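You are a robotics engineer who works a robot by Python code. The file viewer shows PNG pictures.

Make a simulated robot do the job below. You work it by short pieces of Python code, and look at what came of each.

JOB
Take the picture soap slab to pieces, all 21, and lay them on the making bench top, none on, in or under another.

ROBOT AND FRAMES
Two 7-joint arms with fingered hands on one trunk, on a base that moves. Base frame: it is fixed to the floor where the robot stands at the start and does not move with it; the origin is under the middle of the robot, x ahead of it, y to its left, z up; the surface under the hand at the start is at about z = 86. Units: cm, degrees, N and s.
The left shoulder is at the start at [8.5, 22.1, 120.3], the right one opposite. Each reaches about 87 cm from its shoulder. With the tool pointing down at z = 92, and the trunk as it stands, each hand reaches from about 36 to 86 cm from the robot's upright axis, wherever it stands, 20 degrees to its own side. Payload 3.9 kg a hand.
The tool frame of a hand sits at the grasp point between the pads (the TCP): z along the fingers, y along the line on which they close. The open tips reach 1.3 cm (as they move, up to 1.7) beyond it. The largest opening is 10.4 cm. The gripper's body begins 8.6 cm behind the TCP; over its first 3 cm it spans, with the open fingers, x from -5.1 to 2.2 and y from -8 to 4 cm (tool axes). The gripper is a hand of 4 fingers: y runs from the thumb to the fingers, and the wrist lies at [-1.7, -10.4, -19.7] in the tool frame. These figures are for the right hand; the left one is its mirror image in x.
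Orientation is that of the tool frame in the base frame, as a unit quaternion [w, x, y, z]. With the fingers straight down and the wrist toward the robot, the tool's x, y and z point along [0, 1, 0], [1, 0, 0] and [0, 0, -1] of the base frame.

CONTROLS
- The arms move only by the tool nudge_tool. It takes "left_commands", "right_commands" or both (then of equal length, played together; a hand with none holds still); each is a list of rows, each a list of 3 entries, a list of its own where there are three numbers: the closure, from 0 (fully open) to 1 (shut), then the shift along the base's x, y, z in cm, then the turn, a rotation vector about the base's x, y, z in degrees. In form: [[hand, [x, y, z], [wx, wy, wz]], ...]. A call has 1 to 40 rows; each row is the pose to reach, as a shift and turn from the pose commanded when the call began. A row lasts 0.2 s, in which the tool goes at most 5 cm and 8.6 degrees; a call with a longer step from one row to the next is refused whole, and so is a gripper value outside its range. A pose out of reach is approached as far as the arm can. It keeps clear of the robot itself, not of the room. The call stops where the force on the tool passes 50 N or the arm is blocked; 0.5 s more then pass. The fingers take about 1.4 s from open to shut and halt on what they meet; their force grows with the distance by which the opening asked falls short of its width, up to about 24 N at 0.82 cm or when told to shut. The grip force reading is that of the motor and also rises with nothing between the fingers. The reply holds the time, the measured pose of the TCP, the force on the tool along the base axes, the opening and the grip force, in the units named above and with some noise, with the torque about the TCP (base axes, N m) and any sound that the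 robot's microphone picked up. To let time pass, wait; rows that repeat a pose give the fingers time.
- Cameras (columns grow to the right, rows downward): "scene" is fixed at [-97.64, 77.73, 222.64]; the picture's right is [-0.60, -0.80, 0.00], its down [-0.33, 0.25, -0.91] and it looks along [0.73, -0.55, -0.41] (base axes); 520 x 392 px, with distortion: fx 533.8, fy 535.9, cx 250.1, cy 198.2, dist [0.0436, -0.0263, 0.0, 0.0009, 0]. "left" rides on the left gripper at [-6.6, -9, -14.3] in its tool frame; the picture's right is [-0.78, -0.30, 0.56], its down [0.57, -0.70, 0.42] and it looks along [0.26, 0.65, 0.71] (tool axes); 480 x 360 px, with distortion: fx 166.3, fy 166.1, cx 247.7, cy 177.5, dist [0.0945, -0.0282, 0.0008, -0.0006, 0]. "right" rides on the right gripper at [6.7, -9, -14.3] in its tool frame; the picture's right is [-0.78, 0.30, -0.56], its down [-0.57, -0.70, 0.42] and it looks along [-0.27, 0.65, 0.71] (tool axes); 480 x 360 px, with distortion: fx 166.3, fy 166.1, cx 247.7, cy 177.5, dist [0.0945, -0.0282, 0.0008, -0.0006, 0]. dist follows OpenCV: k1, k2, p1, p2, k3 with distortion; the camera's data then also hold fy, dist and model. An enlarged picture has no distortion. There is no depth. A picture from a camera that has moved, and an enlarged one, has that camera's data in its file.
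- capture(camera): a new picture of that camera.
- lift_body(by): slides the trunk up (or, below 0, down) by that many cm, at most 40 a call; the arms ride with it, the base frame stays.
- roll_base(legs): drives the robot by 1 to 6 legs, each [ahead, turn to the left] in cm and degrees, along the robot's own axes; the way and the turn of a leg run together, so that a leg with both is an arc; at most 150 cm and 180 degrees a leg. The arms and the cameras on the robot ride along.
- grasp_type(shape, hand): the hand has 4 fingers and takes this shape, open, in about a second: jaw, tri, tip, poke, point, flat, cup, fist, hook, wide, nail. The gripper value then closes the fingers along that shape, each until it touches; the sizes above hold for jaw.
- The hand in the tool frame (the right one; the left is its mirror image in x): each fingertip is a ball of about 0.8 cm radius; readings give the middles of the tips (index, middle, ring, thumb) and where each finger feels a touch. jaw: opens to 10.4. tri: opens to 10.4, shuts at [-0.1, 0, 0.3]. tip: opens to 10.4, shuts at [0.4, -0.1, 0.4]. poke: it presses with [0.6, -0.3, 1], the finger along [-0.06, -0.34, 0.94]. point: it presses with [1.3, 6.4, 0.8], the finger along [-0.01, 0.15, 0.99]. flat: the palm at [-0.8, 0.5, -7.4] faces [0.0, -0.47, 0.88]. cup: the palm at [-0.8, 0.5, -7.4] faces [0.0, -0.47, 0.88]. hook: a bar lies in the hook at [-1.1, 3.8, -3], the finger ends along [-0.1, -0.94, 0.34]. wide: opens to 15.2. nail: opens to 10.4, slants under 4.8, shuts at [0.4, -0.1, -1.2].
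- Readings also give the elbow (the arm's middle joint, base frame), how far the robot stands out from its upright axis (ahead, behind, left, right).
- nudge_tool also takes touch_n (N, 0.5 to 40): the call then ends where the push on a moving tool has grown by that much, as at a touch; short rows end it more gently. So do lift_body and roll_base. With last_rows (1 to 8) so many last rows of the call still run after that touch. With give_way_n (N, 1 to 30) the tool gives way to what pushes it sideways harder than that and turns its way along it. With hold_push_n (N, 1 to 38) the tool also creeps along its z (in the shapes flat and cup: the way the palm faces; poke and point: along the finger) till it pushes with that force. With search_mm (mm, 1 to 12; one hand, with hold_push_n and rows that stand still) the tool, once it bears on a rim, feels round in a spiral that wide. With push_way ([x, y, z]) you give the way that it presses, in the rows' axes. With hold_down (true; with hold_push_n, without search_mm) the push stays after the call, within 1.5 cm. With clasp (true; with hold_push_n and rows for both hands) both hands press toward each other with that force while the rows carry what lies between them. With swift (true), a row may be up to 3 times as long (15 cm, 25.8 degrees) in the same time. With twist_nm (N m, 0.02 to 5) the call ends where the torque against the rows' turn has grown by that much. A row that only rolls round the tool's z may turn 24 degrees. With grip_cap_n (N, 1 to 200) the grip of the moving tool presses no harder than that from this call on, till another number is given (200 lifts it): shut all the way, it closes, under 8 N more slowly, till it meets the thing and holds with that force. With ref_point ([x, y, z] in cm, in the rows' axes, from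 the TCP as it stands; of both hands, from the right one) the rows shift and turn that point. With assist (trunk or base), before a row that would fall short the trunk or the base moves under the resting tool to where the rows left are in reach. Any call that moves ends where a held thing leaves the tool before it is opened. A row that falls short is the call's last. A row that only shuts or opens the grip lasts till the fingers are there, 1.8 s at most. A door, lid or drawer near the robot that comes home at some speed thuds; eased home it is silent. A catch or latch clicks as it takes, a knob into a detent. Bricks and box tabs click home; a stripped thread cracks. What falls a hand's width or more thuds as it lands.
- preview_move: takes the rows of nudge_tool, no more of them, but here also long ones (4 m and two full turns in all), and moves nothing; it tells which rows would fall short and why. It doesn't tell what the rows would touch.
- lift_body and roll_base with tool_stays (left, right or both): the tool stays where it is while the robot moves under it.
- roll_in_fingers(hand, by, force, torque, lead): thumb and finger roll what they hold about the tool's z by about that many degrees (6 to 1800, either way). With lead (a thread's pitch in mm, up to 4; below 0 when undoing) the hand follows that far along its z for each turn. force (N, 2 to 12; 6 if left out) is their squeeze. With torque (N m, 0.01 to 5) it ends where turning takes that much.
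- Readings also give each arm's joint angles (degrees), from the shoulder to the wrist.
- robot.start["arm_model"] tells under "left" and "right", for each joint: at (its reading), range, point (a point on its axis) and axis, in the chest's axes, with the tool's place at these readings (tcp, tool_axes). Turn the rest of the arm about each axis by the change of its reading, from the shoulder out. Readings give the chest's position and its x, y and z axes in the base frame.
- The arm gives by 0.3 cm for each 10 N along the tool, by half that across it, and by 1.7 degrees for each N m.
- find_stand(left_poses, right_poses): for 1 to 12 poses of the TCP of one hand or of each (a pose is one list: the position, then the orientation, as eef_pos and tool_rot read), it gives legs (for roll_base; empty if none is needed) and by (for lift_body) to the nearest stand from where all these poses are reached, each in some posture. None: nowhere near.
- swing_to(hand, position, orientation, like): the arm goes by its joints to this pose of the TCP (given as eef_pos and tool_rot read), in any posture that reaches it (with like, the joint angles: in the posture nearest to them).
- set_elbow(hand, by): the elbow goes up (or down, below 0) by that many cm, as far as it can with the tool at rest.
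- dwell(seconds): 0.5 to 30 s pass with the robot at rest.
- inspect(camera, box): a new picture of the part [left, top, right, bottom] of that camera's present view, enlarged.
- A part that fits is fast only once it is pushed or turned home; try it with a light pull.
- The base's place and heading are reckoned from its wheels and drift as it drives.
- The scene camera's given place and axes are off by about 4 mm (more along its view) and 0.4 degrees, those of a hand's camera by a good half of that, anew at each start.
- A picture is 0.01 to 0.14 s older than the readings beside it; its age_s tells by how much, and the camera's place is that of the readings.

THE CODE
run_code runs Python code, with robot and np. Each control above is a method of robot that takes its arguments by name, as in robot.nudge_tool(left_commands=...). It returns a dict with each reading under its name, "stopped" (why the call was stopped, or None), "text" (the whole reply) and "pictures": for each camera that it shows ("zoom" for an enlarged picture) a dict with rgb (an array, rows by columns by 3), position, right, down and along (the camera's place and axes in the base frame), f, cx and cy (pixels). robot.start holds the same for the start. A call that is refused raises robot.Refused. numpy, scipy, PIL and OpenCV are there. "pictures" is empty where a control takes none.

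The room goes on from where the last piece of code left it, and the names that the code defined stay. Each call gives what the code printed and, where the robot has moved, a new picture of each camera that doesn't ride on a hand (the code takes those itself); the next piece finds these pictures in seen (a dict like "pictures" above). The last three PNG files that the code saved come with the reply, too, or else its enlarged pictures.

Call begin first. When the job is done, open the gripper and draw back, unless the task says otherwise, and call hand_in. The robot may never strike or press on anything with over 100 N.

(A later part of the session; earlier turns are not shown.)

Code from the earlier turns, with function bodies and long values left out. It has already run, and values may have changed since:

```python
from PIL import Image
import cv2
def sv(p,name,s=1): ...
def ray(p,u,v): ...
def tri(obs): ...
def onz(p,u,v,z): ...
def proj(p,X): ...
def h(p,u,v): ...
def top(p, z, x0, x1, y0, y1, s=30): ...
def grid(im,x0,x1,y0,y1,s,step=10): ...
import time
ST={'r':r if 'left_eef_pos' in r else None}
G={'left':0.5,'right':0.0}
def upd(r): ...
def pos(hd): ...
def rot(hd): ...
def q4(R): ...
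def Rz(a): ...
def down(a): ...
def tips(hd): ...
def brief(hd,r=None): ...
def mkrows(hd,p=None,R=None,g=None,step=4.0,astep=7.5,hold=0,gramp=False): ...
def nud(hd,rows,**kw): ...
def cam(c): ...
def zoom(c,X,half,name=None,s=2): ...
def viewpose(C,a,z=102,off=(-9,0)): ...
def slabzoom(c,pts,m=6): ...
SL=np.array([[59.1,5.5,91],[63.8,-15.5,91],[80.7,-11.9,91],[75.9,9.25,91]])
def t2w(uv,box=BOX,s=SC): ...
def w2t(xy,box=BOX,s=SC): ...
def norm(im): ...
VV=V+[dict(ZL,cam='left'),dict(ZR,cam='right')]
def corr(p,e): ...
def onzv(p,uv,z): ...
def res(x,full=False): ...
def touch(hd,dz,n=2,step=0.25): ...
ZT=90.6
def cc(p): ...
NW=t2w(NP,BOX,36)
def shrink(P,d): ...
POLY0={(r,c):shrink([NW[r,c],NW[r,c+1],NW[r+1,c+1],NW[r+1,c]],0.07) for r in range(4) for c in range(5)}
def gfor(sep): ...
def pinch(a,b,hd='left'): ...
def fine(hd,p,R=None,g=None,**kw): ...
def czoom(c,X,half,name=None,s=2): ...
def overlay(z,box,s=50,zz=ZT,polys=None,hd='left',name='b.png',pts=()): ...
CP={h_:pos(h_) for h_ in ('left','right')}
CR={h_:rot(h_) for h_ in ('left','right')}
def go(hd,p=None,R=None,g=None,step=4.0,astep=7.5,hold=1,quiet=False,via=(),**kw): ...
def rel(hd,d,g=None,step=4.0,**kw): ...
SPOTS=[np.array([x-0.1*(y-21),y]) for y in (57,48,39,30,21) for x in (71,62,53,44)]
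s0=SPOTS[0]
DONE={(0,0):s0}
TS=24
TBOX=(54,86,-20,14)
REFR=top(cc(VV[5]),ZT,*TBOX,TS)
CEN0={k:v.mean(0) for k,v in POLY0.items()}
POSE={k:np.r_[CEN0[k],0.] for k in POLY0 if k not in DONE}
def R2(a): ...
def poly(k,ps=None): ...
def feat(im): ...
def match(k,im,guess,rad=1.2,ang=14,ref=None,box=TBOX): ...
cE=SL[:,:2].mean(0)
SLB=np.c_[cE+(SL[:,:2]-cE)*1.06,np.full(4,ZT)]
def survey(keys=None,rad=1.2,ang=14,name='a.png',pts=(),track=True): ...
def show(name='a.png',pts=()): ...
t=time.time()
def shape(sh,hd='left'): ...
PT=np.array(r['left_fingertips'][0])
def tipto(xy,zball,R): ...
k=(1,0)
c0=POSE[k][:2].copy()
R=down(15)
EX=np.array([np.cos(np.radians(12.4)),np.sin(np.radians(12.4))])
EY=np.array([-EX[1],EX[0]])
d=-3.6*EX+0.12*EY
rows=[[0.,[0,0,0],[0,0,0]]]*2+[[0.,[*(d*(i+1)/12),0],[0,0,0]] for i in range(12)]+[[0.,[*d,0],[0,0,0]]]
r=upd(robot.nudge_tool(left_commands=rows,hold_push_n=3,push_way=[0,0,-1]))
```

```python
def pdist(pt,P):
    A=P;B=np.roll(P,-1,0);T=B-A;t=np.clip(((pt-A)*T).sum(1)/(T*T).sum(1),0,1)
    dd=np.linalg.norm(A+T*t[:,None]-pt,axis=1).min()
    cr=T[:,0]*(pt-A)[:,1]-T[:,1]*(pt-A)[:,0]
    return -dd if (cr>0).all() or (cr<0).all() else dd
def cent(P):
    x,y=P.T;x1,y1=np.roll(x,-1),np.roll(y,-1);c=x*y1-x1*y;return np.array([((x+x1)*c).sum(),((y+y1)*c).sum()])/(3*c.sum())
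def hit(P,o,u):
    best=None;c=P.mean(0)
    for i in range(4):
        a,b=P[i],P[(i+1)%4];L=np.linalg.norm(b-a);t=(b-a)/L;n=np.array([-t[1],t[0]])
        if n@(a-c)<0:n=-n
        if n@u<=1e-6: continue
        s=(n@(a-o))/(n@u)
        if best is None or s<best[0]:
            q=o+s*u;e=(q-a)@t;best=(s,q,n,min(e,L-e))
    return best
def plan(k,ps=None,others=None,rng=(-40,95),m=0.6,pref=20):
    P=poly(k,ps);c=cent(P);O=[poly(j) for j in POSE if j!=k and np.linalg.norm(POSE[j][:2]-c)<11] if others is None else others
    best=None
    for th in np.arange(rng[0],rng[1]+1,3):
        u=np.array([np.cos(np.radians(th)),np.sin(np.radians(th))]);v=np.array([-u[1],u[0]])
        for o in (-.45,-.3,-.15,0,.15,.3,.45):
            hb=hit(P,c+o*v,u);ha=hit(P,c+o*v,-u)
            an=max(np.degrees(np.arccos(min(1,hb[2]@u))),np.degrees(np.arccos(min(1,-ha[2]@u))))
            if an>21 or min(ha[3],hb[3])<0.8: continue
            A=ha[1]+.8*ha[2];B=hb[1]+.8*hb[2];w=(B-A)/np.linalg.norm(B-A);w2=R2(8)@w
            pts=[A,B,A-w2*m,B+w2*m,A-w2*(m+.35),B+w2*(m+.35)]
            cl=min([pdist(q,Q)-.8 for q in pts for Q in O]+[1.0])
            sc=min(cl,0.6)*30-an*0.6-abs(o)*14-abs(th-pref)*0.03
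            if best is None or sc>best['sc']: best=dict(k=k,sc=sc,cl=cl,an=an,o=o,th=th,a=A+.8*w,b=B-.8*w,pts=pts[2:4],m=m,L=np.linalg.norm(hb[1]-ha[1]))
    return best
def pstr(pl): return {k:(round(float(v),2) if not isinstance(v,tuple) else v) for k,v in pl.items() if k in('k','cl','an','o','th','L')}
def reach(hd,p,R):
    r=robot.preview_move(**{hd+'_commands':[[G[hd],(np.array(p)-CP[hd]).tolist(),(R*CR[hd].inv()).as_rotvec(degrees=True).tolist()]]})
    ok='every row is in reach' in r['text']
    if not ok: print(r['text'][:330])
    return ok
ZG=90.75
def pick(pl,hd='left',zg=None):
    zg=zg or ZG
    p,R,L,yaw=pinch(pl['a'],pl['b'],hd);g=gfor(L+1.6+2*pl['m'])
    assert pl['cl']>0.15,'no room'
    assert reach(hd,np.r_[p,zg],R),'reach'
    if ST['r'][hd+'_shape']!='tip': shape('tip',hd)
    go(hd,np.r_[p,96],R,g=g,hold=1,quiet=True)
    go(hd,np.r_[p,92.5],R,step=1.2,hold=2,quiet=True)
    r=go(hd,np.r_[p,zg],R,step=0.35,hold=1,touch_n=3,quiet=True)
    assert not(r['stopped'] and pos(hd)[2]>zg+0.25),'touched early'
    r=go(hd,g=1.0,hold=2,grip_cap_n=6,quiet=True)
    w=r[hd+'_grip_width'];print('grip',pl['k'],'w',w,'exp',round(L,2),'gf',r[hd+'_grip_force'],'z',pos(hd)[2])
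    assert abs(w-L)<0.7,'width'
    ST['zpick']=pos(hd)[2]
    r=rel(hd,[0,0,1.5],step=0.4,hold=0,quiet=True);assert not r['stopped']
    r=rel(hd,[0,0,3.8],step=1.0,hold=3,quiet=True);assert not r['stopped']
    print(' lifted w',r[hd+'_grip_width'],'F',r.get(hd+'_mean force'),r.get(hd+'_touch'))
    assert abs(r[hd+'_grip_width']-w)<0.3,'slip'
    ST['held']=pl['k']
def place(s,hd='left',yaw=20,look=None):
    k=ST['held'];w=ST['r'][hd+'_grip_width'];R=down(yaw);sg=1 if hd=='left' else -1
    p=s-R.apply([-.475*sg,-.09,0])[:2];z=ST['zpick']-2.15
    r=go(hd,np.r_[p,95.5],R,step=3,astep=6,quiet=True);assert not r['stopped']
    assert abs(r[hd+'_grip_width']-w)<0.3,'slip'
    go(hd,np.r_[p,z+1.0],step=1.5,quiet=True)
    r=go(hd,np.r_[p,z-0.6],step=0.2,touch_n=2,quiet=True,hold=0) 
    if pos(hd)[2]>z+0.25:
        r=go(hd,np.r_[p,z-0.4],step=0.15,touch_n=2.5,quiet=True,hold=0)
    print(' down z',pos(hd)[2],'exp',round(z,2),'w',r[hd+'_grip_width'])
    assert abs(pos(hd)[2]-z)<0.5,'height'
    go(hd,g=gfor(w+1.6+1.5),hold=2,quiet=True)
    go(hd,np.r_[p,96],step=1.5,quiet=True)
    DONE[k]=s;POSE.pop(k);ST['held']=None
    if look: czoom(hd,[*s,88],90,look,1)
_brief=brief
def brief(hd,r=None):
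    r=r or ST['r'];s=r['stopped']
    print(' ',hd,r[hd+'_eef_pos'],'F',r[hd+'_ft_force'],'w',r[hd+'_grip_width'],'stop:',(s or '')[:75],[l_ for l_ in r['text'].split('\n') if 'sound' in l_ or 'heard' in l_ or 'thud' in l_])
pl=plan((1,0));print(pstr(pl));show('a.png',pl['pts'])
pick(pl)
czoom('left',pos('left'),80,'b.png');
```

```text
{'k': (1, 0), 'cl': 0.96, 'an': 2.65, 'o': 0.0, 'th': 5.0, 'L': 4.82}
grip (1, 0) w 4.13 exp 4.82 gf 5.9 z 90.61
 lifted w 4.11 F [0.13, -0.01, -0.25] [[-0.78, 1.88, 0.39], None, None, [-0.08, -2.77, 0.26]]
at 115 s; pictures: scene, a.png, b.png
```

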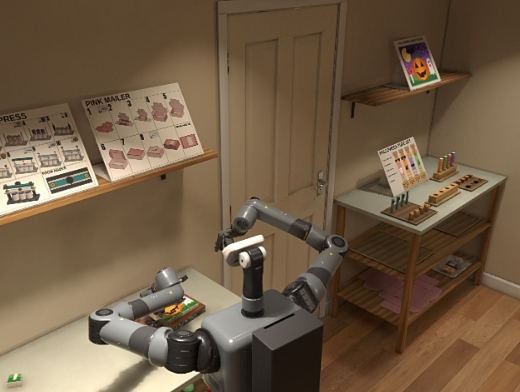

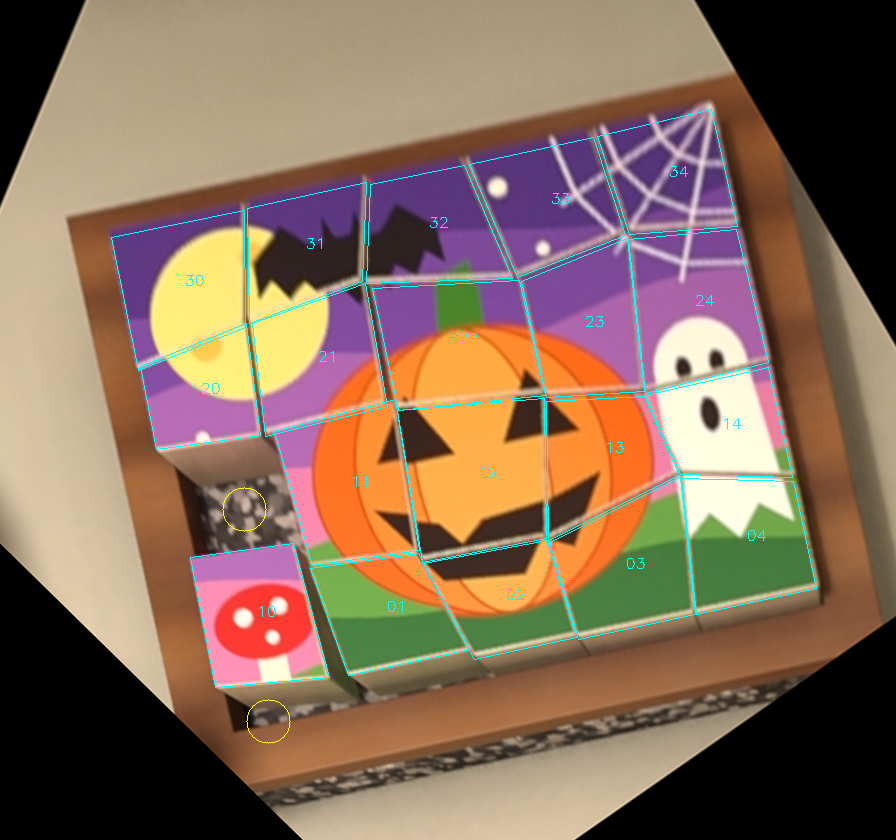

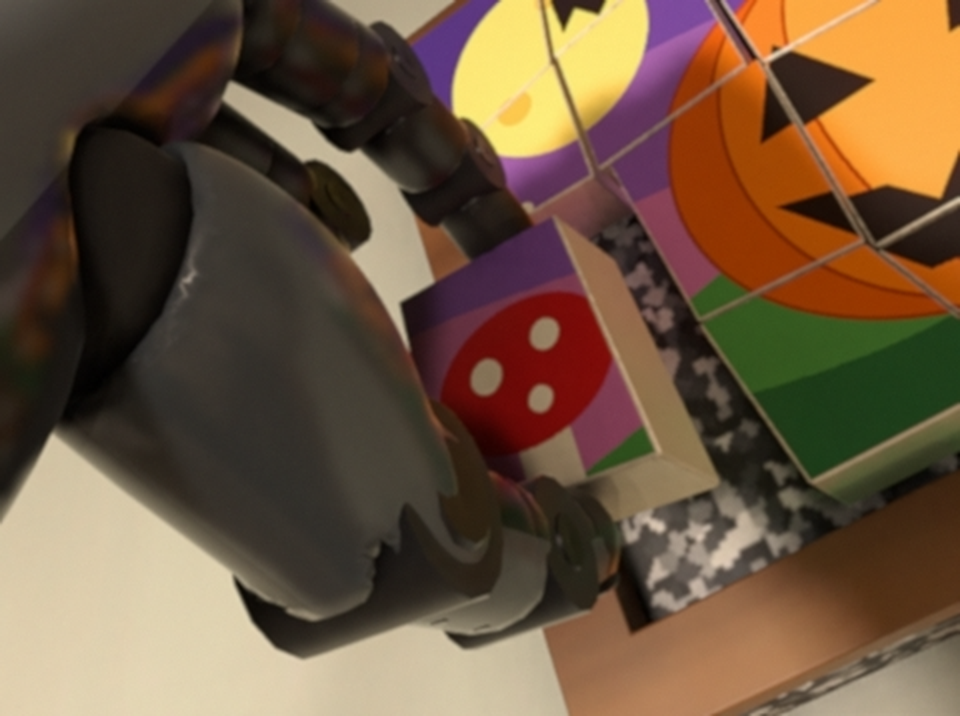

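```python
import inspect as _i
def pick(pl,hd='left',zg=None):
    zg=zg or ZG
    p,R,L,yaw=pinch(pl['a'],pl['b'],hd);g=gfor(L+1.6+2*pl['m'])
    assert pl['cl']>0.15,'no room'
    assert reach(hd,np.r_[p,zg],R),'reach'
    if ST['r'][hd+'_shape']!='tip': shape('tip',hd)
    go(hd,np.r_[p,96],R,g=g,hold=1,quiet=True)
    go(hd,np.r_[p,92.5],R,step=1.2,hold=2,quiet=True)
    r=go(hd,np.r_[p,zg],R,step=0.35,hold=1,touch_n=3,quiet=True)
    assert not(r['stopped'] and pos(hd)[2]>zg+0.25),'touched early'
    r=go(hd,g=1.0,hold=2,grip_cap_n=6,quiet=True)
    w=r[hd+'_grip_width'];print('grip',pl['k'],'w',w,'exp',round(L,2),'gf',r[hd+'_grip_force'],'z',pos(hd)[2])
    assert -1.0<w-L<0.3,'width'
    ST['zpick']=pos(hd)[2];ST['gopen']=gfor(L+1.6+1.3)
    r=rel(hd,[0,0,1.5],step=0.4,hold=0,quiet=True);assert not r['stopped']
    r=rel(hd,[0,0,3.8],step=1.0,hold=3,quiet=True);assert not r['stopped']
    print(' lifted w',r[hd+'_grip_width'],'F',r.get(hd+'_mean force'),r.get(hd+'_touch'))
    assert abs(r[hd+'_grip_width']-w)<0.3,'slip'
    ST['held']=pl['k']
def place(s,hd='left',yaw=20,look=None):
    k=ST['held'];w=ST['r'][hd+'_grip_width'];R=down(yaw);sg=1 if hd=='left' else -1
    p=s-R.apply([-.475*sg,-.09,0])[:2];z=ST['zpick']-2.15
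    r=go(hd,np.r_[p,95.5],R,step=3,astep=6,quiet=True);assert not r['stopped']
    assert abs(r[hd+'_grip_width']-w)<0.3,'slip'
    go(hd,np.r_[p,z+1.0],step=1.5,quiet=True)
    r=go(hd,np.r_[p,z-0.6],step=0.2,touch_n=2,quiet=True,hold=0) 
    if pos(hd)[2]>z+0.25:
        r=go(hd,np.r_[p,z-0.4],step=0.15,touch_n=2.5,quiet=True,hold=0)
    print(' down z',pos(hd)[2],'exp',round(z,2),'w',r[hd+'_grip_width'])
    assert abs(pos(hd)[2]-z)<0.5,'height'
    go(hd,g=ST['gopen'],hold=2,quiet=True)
    go(hd,np.r_[p,96],step=1.5,quiet=True)
    DONE[k]=s;POSE.pop(k);ST['held']=None
    if look: czoom(hd,[*s,88],90,look,1)
ST['gopen']=gfor(4.82+2.9)
PT=np.array([-1.33,6.25,0.0])
def drag(k,*ds,yaw=15,hd='left',lead=0.3,park=True):
    d0=np.array(ds[0]);c0=cent(poly(k))+lead*d0/np.linalg.norm(d0);R=down(yaw)
    PTh=PT*[1 if hd=='left' else -1,1,1];tt=lambda xy,z:np.r_[xy,z]-R.apply(PTh)
    assert reach(hd,tt(c0,91.2),R) and reach(hd,tt(c0+np.sum(ds,0),91.2),R)
    if ST['r'][hd+'_shape']!='point': shape('point',hd)
    go(hd,tt(c0,96),R,quiet=True);go(hd,tt(c0,92.1),R,step=1.5,hold=2,quiet=True)
    r=go(hd,tt(c0,90.8),R,step=0.2,touch_n=1.5,quiet=True,hold=0)
    assert 90.9<pos(hd)[2]<91.7
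    rows=[[0.,[0,0,0],[0,0,0]]]*2;o=np.zeros(2)
    for d in ds:
        n=int(np.ceil(np.linalg.norm(d)/0.33));rows+=[[0.,[*(o+d*(i+1)/n),0],[0,0,0]] for i in range(n)];o=o+d
    rows+=[rows[-1]]
    r=upd(robot.nudge_tool(**{hd+'_commands':rows},hold_push_n=3,push_way=[0,0,-1]));CP[hd]=pos(hd);brief(hd)
    rel(hd,[0,0,5],step=1.5,quiet=True);POSE[k][:2]+=o
    if park: go(hd,[60,20,97],down(15),quiet=True)
def near(k,r=7.5): return [j for j in POSE if np.linalg.norm(POSE[j][:2]-POSE[k][:2])<r]
def nxt(): return SPOTS[len(DONE)]
place(nxt(),look='b.png')
drag((2,0),-3.8*EX+0.1*EY)
survey([(2,0),(3,0),(1,1),(2,1)],rad=1.5)
pl=plan((2,0));print(pstr(pl));show('a.png',pl['pts'])
```

```text
left [58.29, 57.48, 88.58] F [0.1, 0.4, 1.1] w 4.16 stop: stopped in row 7 (left hand): the force on the tool changed by as much as w []
 down z 88.58 exp 88.46 w 4.16
  left [64.32, 5.22, 91.27] F [0.0, 0.2, 0.6] w 0.03 stop: stopped in row 7 (left hand): the force on the tool changed by as much as w []
  left [60.56, 4.51, 91.15] F [0.8, 0.0, 3.7] w 9.62 stop:  []
{}
{'k': (2, 0), 'cl': 1.0, 'an': 7.55, 'o': 0.0, 'th': 17.0, 'L': 3.54}
at 140 s; pictures: scene, b.png, a.png
```

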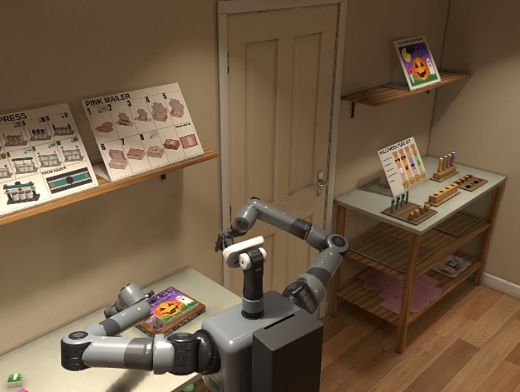

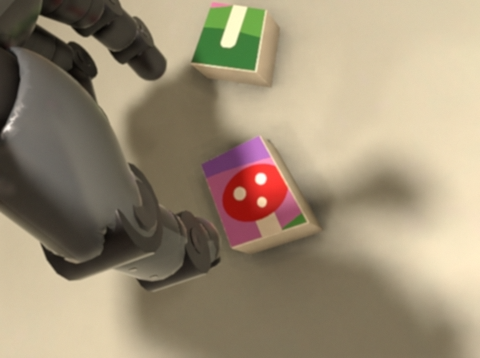

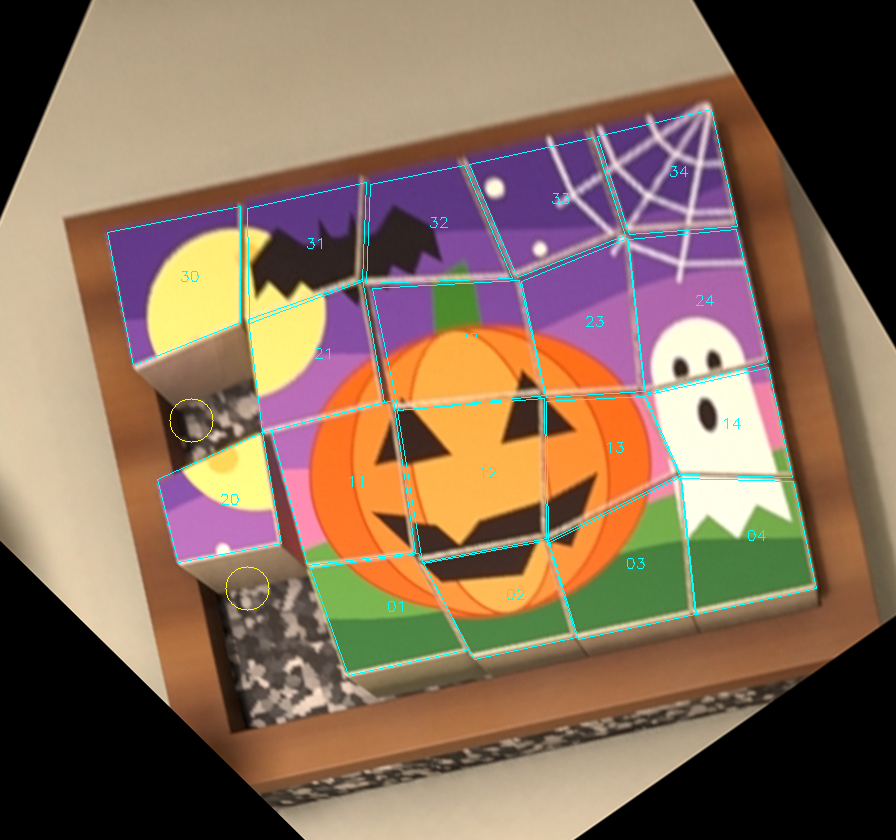

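```python
pick(pl);place(nxt())
survey([(3,0),(3,1),(2,1)])
pl=plan((3,0));print(pstr(pl));show('a.png',pl['pts'])
pick(pl);czoom('left',pos('left'),80,'b.png',1);place(nxt(),look='c.png')
```

```text
grip (2, 0) w 3.09 exp 3.53 gf 6.1 z 90.71
 lifted w 3.09 F [0.04, -0.16, 0.32] [[-0.83, 1.66, 0.45], None, None, [-0.2, -1.88, 0.28]]
  left [49.44, 57.52, 88.43] F [0.2, 0.1, 0.8] w 3.07 stop: stopped in row 8 (left hand): the force on the tool changed by as much as w []
 down z 88.43 exp 88.56 w 3.07
{(3, 1): ([0.3, 0.1, -1.0], 5)}
{'k': (3, 0), 'cl': 0.68, 'an': 5.82, 'o': 0.0, 'th': 17.0, 'L': 4.41}
grip (3, 0) w 4.03 exp 4.4 gf 5.5 z 90.73
 lifted w 4.0 F [-0.23, -0.07, -0.81] [[-0.73, 1.8, 0.45], None, None, [0.07, -2.56, 0.28]]
  left [40.28, 57.55, 88.57] F [0.0, -0.7, 0.9] w 3.95 stop: stopped in row 8 (left hand): the force on the tool changed by as much as w []
 down z 88.57 exp 88.58 w 3.95
at 182 s; pictures: scene, a.png, b.png, c.png
```

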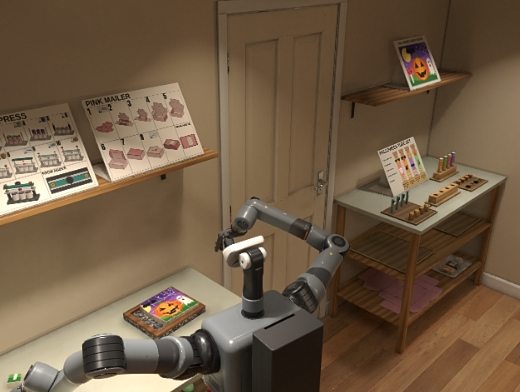

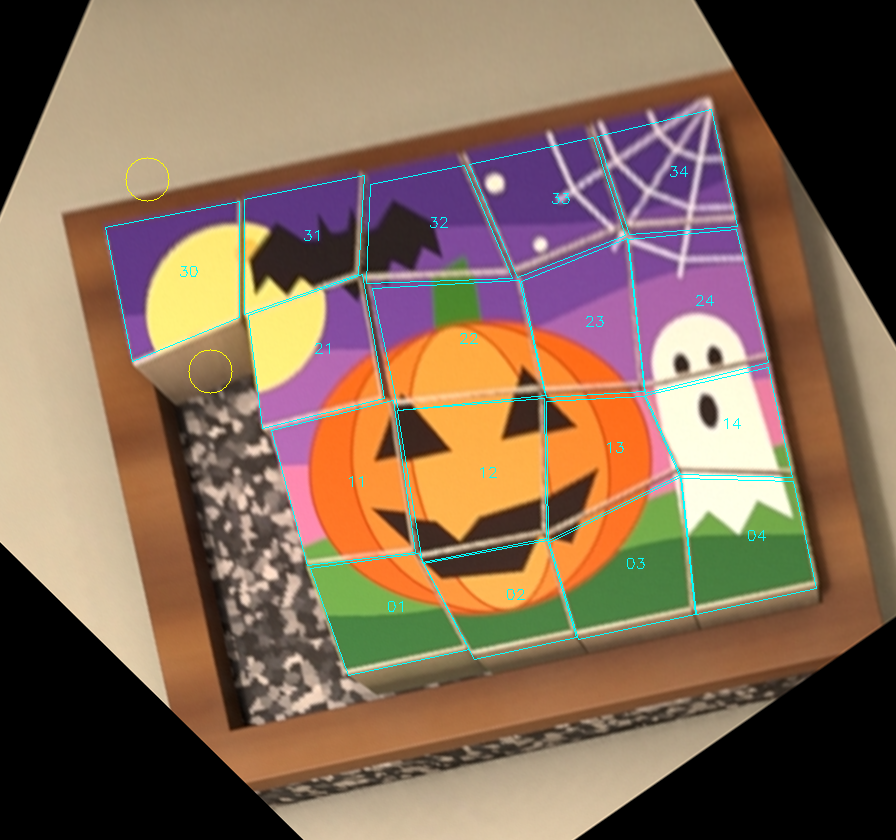

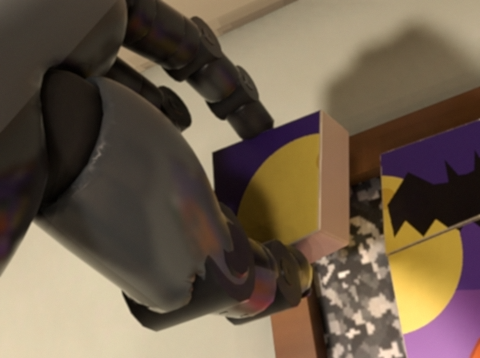

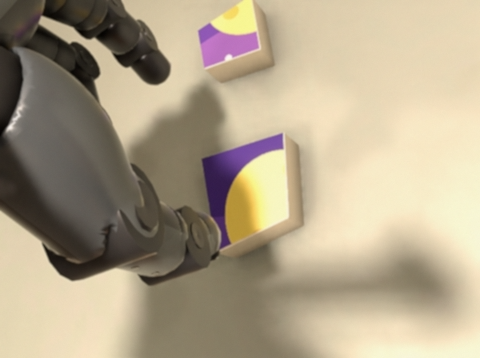

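```python
ANCH=[(77.0,10.7),(82.0,-13.0),(57.2,5.8),(61.6,-17.0)]
def survey(keys=None,rad=1.2,ang=14,name='a.png',pts=(),track=True):
    z=slabzoom('right',np.vstack([SLB,[[77.4,11.6,89.3],[56.5,7,89.3],[61.4,-18.4,89.3],[83,-13.5,89.3]]]),3);im=top(cc(z),ZT,*TBOX,TS);out={}
    sh=[];A=norm(REFR);B=norm(im)
    for q in ANCH:
        u,v=np.round(w2t(q,TBOX,TS)).astype(int);n=20;m=16
        M=cv2.matchTemplate(B[v-n-m:v+n+m+1,u-n-m:u+n+m+1],A[v-n:v+n+1,u-n:u+n+1],cv2.TM_CCOEFF_NORMED);_,mx,_,(i,j)=cv2.minMaxLoc(M)
        sh.append((-(j-m)/TS,-(i-m)/TS,mx))
    sh=np.array(sh);ok=sh[:,2]>0.8;dz=np.median(sh[ok,:2],0) if ok.any() else np.zeros(2)
    print('drift',dz.round(2),sh.round(2).tolist())
    z['position']=z['position']-np.r_[dz,0];ST['z']=z;im=top(cc(z),ZT,*TBOX,TS)
    if track:
      for k in (keys or list(POSE)):
        ps,e=match(k,im,POSE[k],rad,ang);out[k]=(np.round(ps-POSE[k],1).tolist(),int(e));POSE[k]=ps
    print({k:v for k,v in out.items() if v[1]>22 or max(abs(v[0][0]),abs(v[0][1]))>0.25})
    show(name,pts)
survey([(1,1),(2,1),(3,1),(0,1)])
Pl=poly((1,1));e1=Pl[0]-Pl[1];e2=Pl[3]-Pl[2];print(np.degrees(np.arctan2(e1[1],e1[0])),np.degrees(np.arctan2(e2[1],e2[0])))
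def outdir(k,side='left'):
    Pl=poly(k)
    if side=='left': e1=Pl[0]-Pl[1];e2=Pl[3]-Pl[2]
    if side=='front': e1=Pl[0]-Pl[3];e2=Pl[1]-Pl[2]
    d=e1/np.linalg.norm(e1)+e2/np.linalg.norm(e2);return d/np.linalg.norm(d)
for dd in (3.5,3.8,4.1):
    ps=POSE[1,1].copy();ps[:2]+=outdir((1,1))*dd;print(dd,pstr(plan((1,1),ps)),((poly((1,1),ps)-NW[0,0])@EY).max())
```

```text
drift [0.33 0.21] [[0.33, 0.21, 0.99], [0.54, -0.67, 0.54], [0.67, 0.67, 0.2], [-0.46, 0.25, 0.4]]
{(2, 1): ([-0.3, -0.2, 1.0], 15), (3, 1): ([-0.3, -0.2, 1.0], 9), (0, 1): ([-0.2, -0.1, 0.0], 34)}
96.96175089100826 103.9535647531896
3.5 {'k': (1, 1), 'cl': 0.92, 'an': 9.77, 'o': 0.0, 'th': 95.0, 'L': 4.21} -0.9351429597930222
3.8 {'k': (1, 1), 'cl': 0.64, 'an': 7.04, 'o': 0.0, 'th': 14.0, 'L': 5.23} -0.6353153274919064
4.1 {'k': (1, 1), 'cl': 0.81, 'an': 4.04, 'o': 0.0, 'th': 11.0, 'L': 5.22} -0.3354876951907859
at 182 s; pictures: a.png
```

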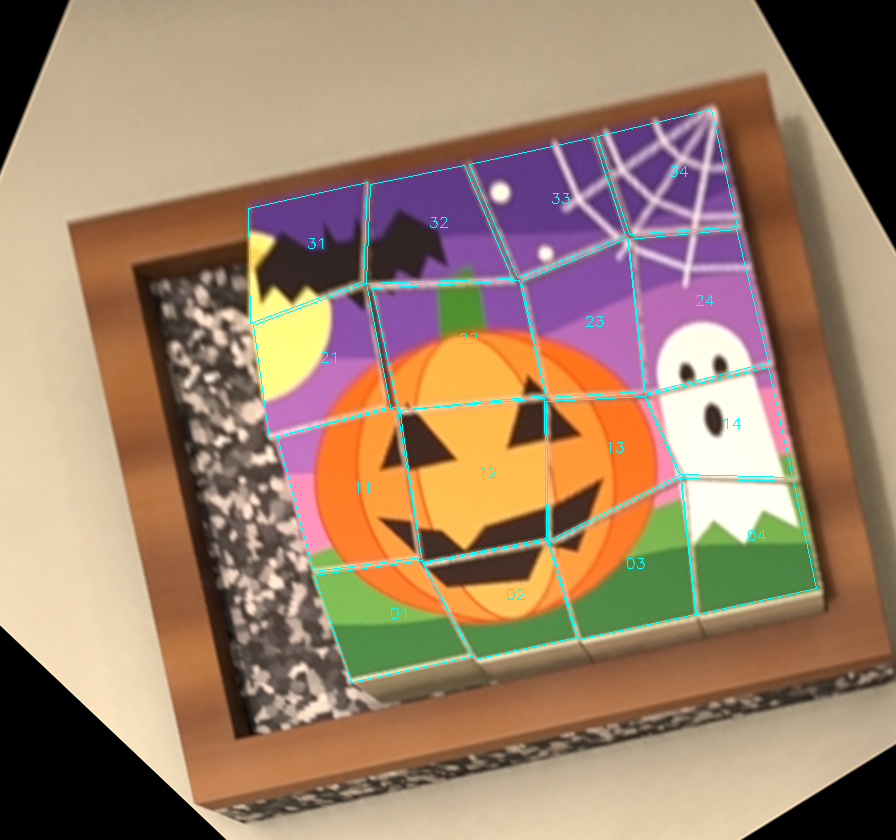

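```python
def sat(P,Q):
    best=-9
    for A,B in((P,Q),(Q,P)):
        T=np.roll(A,-1,0)-A;Nn=np.stack([-T[:,1],T[:,0]],1);Nn/=np.linalg.norm(Nn,axis=1)[:,None]
        Nn*=np.sign(((A-A.mean(0))*Nn).sum(1))[:,None]
        best=max(best,((B@Nn.T).min(0)-(A*Nn).sum(1)).max())
    return best
O0=NW[0,0];LX=(NW[4,0]-O0)@EX;LY=(NW[0,5]-O0)@EY
def walls(P): 
    a=(P-O0)@EX;b=(P-O0)@EY;return min(a.min()+.15,LX+.15-a.max(),.15-b.max(),b.min()-LY+.15)
RNG=(-25,60)
def dplan(k,dmin=2.5,dmax=9,dirs=np.arange(60,250,4)):
    P=poly(k);O=[poly(j) for j in POSE if j!=k and np.linalg.norm(POSE[j][:2]-POSE[k][:2])<16]
    g0=[min(sat(P,Q),0.3) for Q in O];w0=min(walls(P),0.1);cands=[]
    for th in dirs:
        u=np.array([np.cos(np.radians(th)),np.sin(np.radians(th))]);far=0;mc=0
        for dd in np.arange(0.5,dmax+.01,0.5):
            Pn=P+u*dd;gs=[sat(Pn,Q) for Q in O]
            if any(g<min(h_,0.05)-0.06 for g,h_ in zip(gs,g0)) or walls(Pn)<w0-0.08: break
            far=dd;mc+=min(gs+[0.6]) if dd<=3 else 0
        if far>=dmin: cands.append((th,far,mc))
    cands.sort(key=lambda c:-(c[2]+0.3*min(c[1],5)));best=None
    for th,far,mc in cands[:12:2]:
        u=np.array([np.cos(np.radians(th)),np.sin(np.radians(th))])
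        for dd in np.arange(3,far+.01,0.5):
            ps=POSE[k].copy();ps[:2]+=u*dd;pl=plan(k,ps,rng=RNG)
            if pl and pl['cl']>0.75:
                sc=pl['sc']-dd*1.0+mc*1.5
                if best is None or sc>best[0]: best=(sc,u*dd,th,dd,pl)
                break
    if best: print('slide',k,'dir',best[2],'by',best[3],pstr(best[4]))
    return best
def step(k,d=None,look=None):
    survey([j for j in near(k)],name='a.png')
    pl=plan(k,rng=RNG)
    if not(pl and pl['cl']>0.45 and d is None):
        if d is None: d=dplan(k)[1]
        nb=near(k);drag(k,d);survey(sorted(set(nb+near(k))),rad=1.5,ang=21);pl=plan(k,rng=RNG)
    print(pstr(pl));show('a.png',pl['pts'])
    assert pl['cl']>0.35 and pl['an']<18
    pick(pl);place(nxt(),look=look)
t=time.time();b_=dplan((0,1));print(time.time()-t)
step((0,1),b_[1],look='b.png')
```

```text
slide (0, 1) dir 108 by 4.0 {'k': (0, 1), 'cl': 0.77, 'an': 3.04, 'o': 0.0, 'th': 11.0, 'L': 3.85}
1.2695248126983643
drift [0.33 0.21] [[0.33, 0.21, 0.99], [0.5, -0.67, 0.54], [0.67, 0.67, 0.2], [-0.46, 0.21, 0.4]]
{(0, 1): ([0.0, 0.0, 0.0], 30)}
  left [56.45, -0.86, 91.22] F [-0.7, 0.1, 2.0] w 0.0 stop: stopped in row 7 (left hand): the force on the tool changed by as much as w []
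  left [55.25, 2.78, 91.25] F [-0.1, 0.0, 1.5] w 9.58 stop:  []
drift [ 0.12 -0.04] [[0.12, -0.04, 0.99], [0.25, -0.67, 0.53], [0.67, 0.67, 0.24], [-0.5, 0.12, 0.39]]
{(0, 1): ([0.0, 0.1, 1.0], 33)}
{'k': (0, 1), 'cl': 0.78, 'an': 2.26, 'o': 0.0, 'th': 11.0, 'L': 3.85}
grip (0, 1) w 3.24 exp 3.85 gf 6.2 z 90.82
 lifted w 3.24 F [-0.08, 0.33, -0.61] [[-0.76, 1.79, 0.44], None, None, [-0.1, -2.0, 0.23]]
  left [68.05, 48.43, 88.52] F [-0.3, -0.2, 0.3] w 3.36 stop: stopped in row 8 (left hand): the force on the tool changed by as much as w []
 down z 88.52 exp 88.67 w 3.36
at 218 s; pictures: scene, a.png, b.png
```

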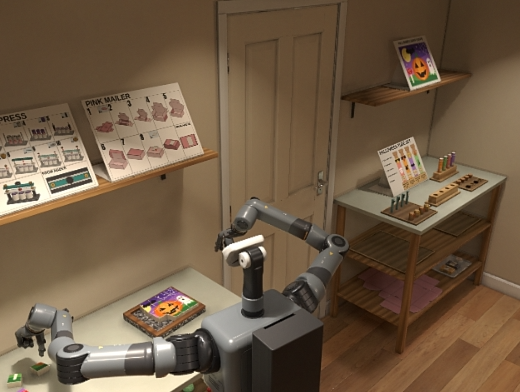

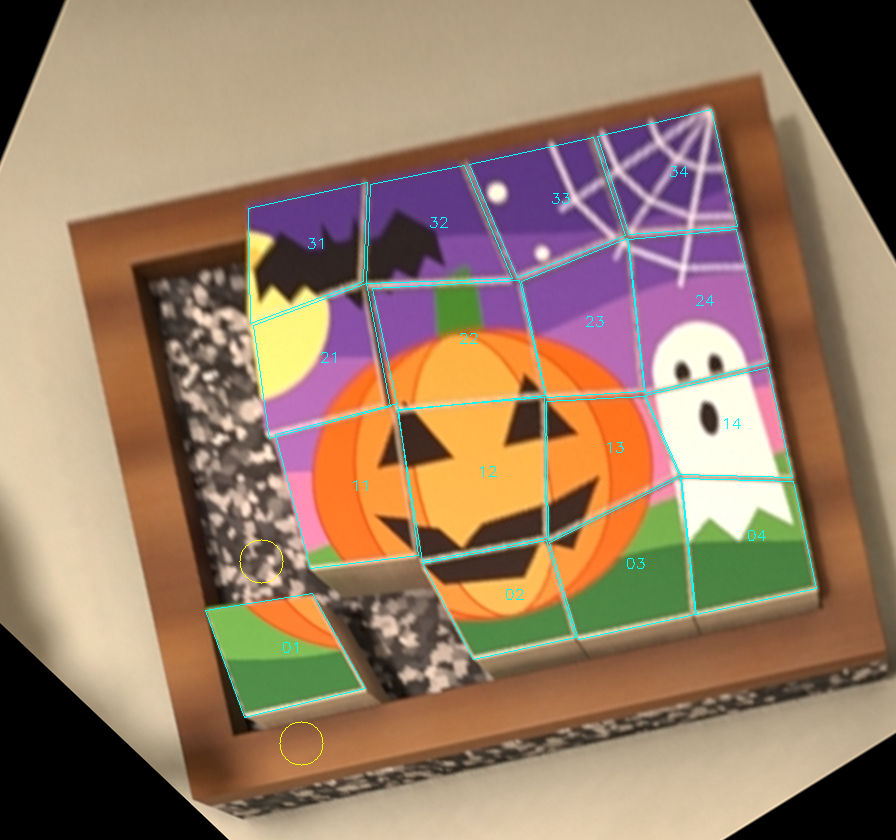

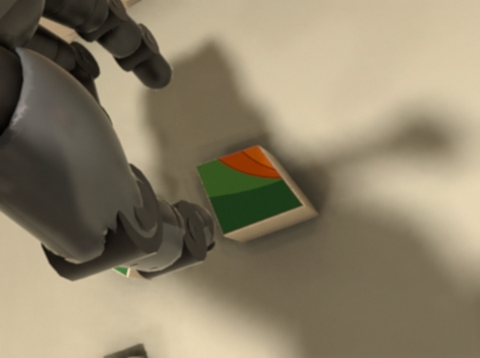

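```python
ANCH=ANCH[:1]
step((1,1),look='b.png')
step((2,1),look='c.png')
```

```text
drift [0.12 0.  ] [[0.12, 0.0, 0.99]]
{}
slide (1, 1) dir 128 by 4.5 {'k': (1, 1), 'cl': 0.76, 'an': 4.04, 'o': 0.0, 'th': 11.0, 'L': 5.22}
  left [61.02, 0.28, 91.19] F [-0.3, 0.8, 3.3] w 0.0 stop: stopped in row 7 (left hand): the force on the tool changed by as much as w []
  left [58.12, 3.78, 91.18] F [0.6, -1.1, 2.3] w 0.0 stop:  []
drift [0.12 0.  ] [[0.12, 0.0, 0.99]]
{(1, 1): ([-0.1, -0.2, 0.0], 27)}
{'k': (1, 1), 'cl': 0.62, 'an': 4.04, 'o': 0.0, 'th': 11.0, 'L': 5.22}
grip (1, 1) w 4.51 exp 5.22 gf 6.2 z 90.61
 lifted w 4.51 F [-0.24, -0.13, -0.62] [[-0.89, 2.08, 0.53], None, None, [-0.2, -3.03, 0.31]]
  left [59.27, 48.51, 88.5] F [0.4, 0.4, -0.2] w 4.5 stop: stopped in row 7 (left hand): the force on the tool changed by as much as w []
 down z 88.5 exp 88.46 w 4.5
drift [ 0.   -0.08] [[0.0, -0.08, 0.99]]
{}
slide (2, 1) dir 164 by 4.0 {'k': (2, 1), 'cl': 0.8, 'an': 3.47, 'o': 0.0, 'th': 17.0, 'L': 4.23}
  left [65.51, 1.44, 91.28] F [-0.1, -0.3, 1.1] w 9.6 stop: stopped in row 7 (left hand): the force on the tool changed by as much as w []
  left [61.6, 2.42, 91.04] F [0.7, 0.1, 3.5] w 9.6 stop:  []
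drift [ 0.17 -0.08] [[0.17, -0.08, 0.99]]
{}
{'k': (2, 1), 'cl': 1.0, 'an': 3.47, 'o': 0.0, 'th': 17.0, 'L': 4.23}
grip (2, 1) w 3.76 exp 4.23 gf 5.8 z 90.72
 lifted w 3.75 F [0.02, 0.06, -0.43] [[-0.74, 1.91, 0.43], None, None, [-0.26, -2.29, 0.27]]
  left [50.14, 48.43, 88.45] F [0.8, -0.3, 0.3] w 3.66 stop: stopped in row 8 (left hand): the force on the tool changed by as much as w []
 down z 88.45 exp 88.57 w 3.66
at 288 s; pictures: scene, b.png, a.png, c.png
```

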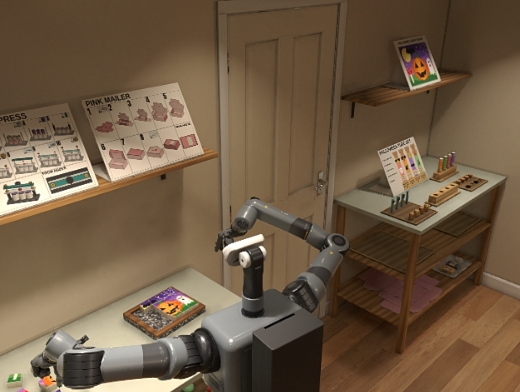

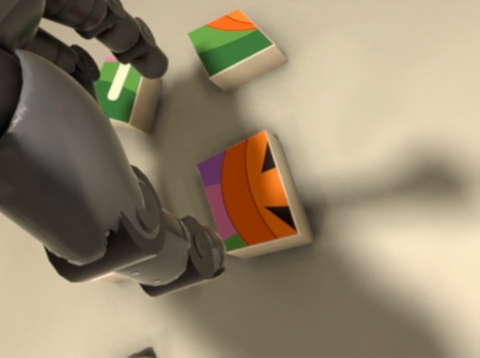

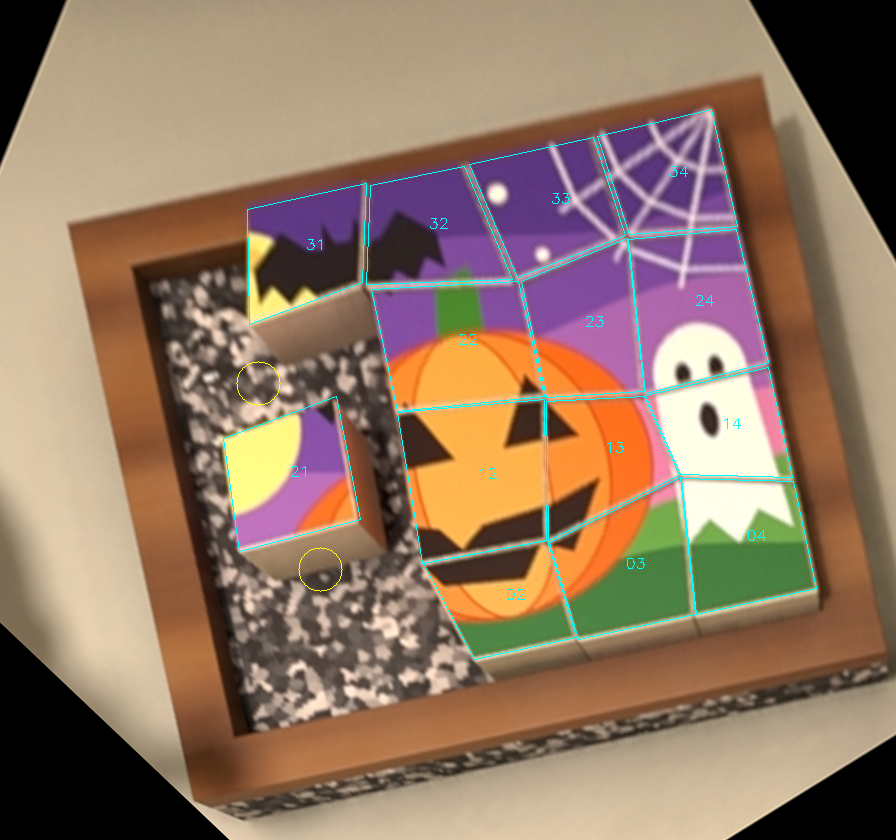

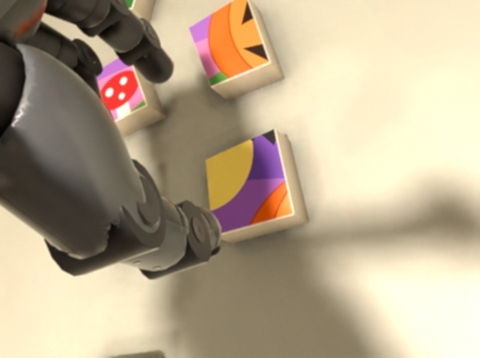

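```python
step((3,1),look='b.png')
step((0,2),look='c.png')
```

```text
drift [0.17 0.21] [[0.17, 0.21, 0.99]]
{}
{'k': (3, 1), 'cl': 0.8, 'an': 4.93, 'o': 0.0, 'th': 17.0, 'L': 3.67}
grip (3, 1) w 3.45 exp 3.67 gf 6.3 z 90.83
 lifted w 3.4 F [-0.16, -0.3, -0.13] [[-0.74, 1.79, 0.42], None, None, [-0.01, -1.94, 0.29]]
  left [41.25, 48.38, 88.56] F [0.7, -0.9, 0.6] w 3.25 stop: stopped in row 9 (left hand): the force on the tool changed by as much as w []
 down z 88.56 exp 88.68 w 3.25
drift [0.17 0.21] [[0.17, 0.21, 0.99]]
{}
slide (0, 2) dir 104 by 4.5 {'k': (0, 2), 'cl': 1.0, 'an': 1.44, 'o': 0.0, 'th': 11.0, 'L': 3.66}
  left [57.08, -5.03, 91.1] F [-0.5, 0.4, 0.0] w 9.6 stop: stopped in row 7 (left hand): the force on the tool changed by as much as w []
  left [55.96, -0.8, 91.08] F [0.3, -0.5, 3.7] w 9.6 stop:  []
drift [0.25 0.12] [[0.25, 0.12, 0.99]]
{}
{'k': (0, 2), 'cl': 0.96, 'an': 1.44, 'o': 0.0, 'th': 11.0, 'L': 3.66}
grip (0, 2) w 3.28 exp 3.66 gf 6.4 z 90.69
 lifted w 3.23 F [-0.21, 0.07, -0.25] [[-0.84, 1.66, 0.4], None, None, [-0.16, -1.93, 0.36]]
  left [69.27, 39.41, 88.51] F [-0.5, 0.2, 0.7] w 3.2 stop: stopped in row 7 (left hand): the force on the tool changed by as much as w []
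 down z 88.51 exp 88.54 w 3.2
at 345 s; pictures: scene, b.png, a.png, c.png
```

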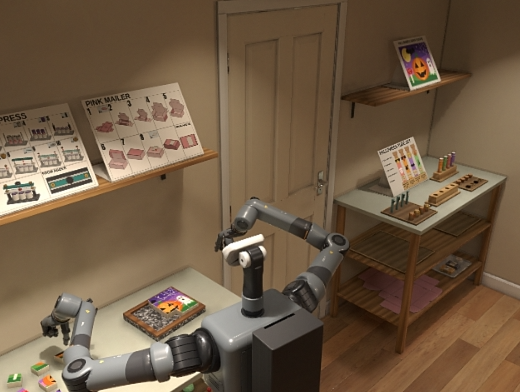

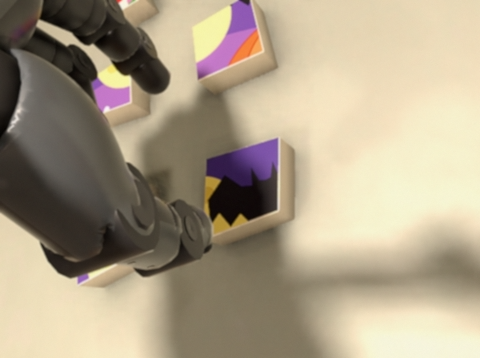

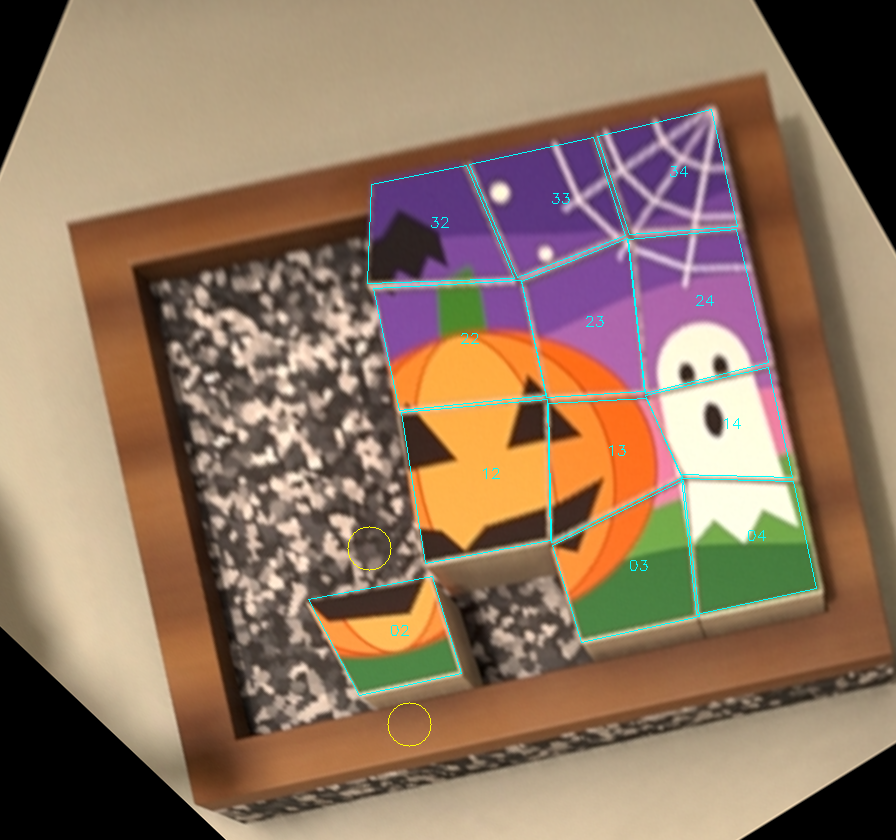

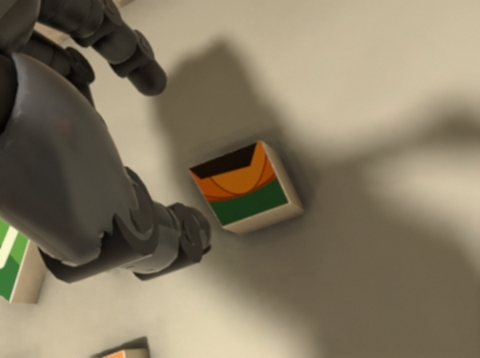

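```python
step((1,2),look='b.png')
step((2,2),look='c.png')
```

```text
drift [0.17 0.  ] [[0.17, 0.0, 0.99]]
{}
slide (1, 2) dir 152 by 4.0 {'k': (1, 2), 'cl': 0.85, 'an': 3.29, 'o': 0.0, 'th': 8.0, 'L': 5.23}
  left [61.21, -4.21, 91.26] F [-0.1, -1.1, 1.5] w 0.02 stop: stopped in row 6 (left hand): the force on the tool changed by as much as w []
  left [57.8, -2.28, 91.29] F [0.6, -0.8, 3.5] w 9.63 stop:  []
drift [ 0.17 -0.08] [[0.17, -0.08, 0.99]]
{}
{'k': (1, 2), 'cl': 0.96, 'an': 3.29, 'o': 0.0, 'th': 8.0, 'L': 5.23}
grip (1, 2) w 4.69 exp 5.23 gf 5.7 z 90.58
 lifted w 4.61 F [-0.17, 0.2, -0.63] [[-0.73, 2.2, 0.46], None, None, [-0.01, -2.99, 0.28]]
  left [60.19, 39.46, 88.52] F [0.1, 0.0, 0.8] w 4.62 stop: stopped in row 8 (left hand): the force on the tool changed by as much as w []
 down z 88.52 exp 88.43 w 4.62
drift [0.17 0.  ] [[0.17, 0.0, 0.99]]
{}
slide (2, 2) dir 136 by 5.0 {'k': (2, 2), 'cl': 1.0, 'an': 1.94, 'o': 0.0, 'th': 5.0, 'L': 4.31}
  left [66.12, -3.41, 91.24] F [-0.6, 1.4, 1.5] w 0.0 stop: stopped in row 7 (left hand): the force on the tool changed by as much as w []
  left [62.49, -0.02, 91.14] F [-0.3, -1.0, 2.6] w 0.0 stop:  []
drift [ 0.21 -0.12] [[0.21, -0.12, 0.99]]
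{(2, 2): ([0.1, -0.3, 1.0], 15)}
{'k': (2, 2), 'cl': 0.97, 'an': 1.71, 'o': 0.0, 'th': 5.0, 'L': 4.31}
grip (2, 2) w 3.74 exp 4.31 gf 6.6 z 90.73
 lifted w 3.75 F [-0.15, 0.1, -0.29] [[-0.79, 1.93, 0.4], None, None, [-0.03, -2.37, 0.21]]
  left [50.89, 39.42, 88.51] F [0.0, 0.0, 0.6] w 3.71 stop: stopped in row 8 (left hand): the force on the tool changed by as much as w []
 down z 88.51 exp 88.58 w 3.71
at 415 s; pictures: scene, b.png, a.png, c.png
```

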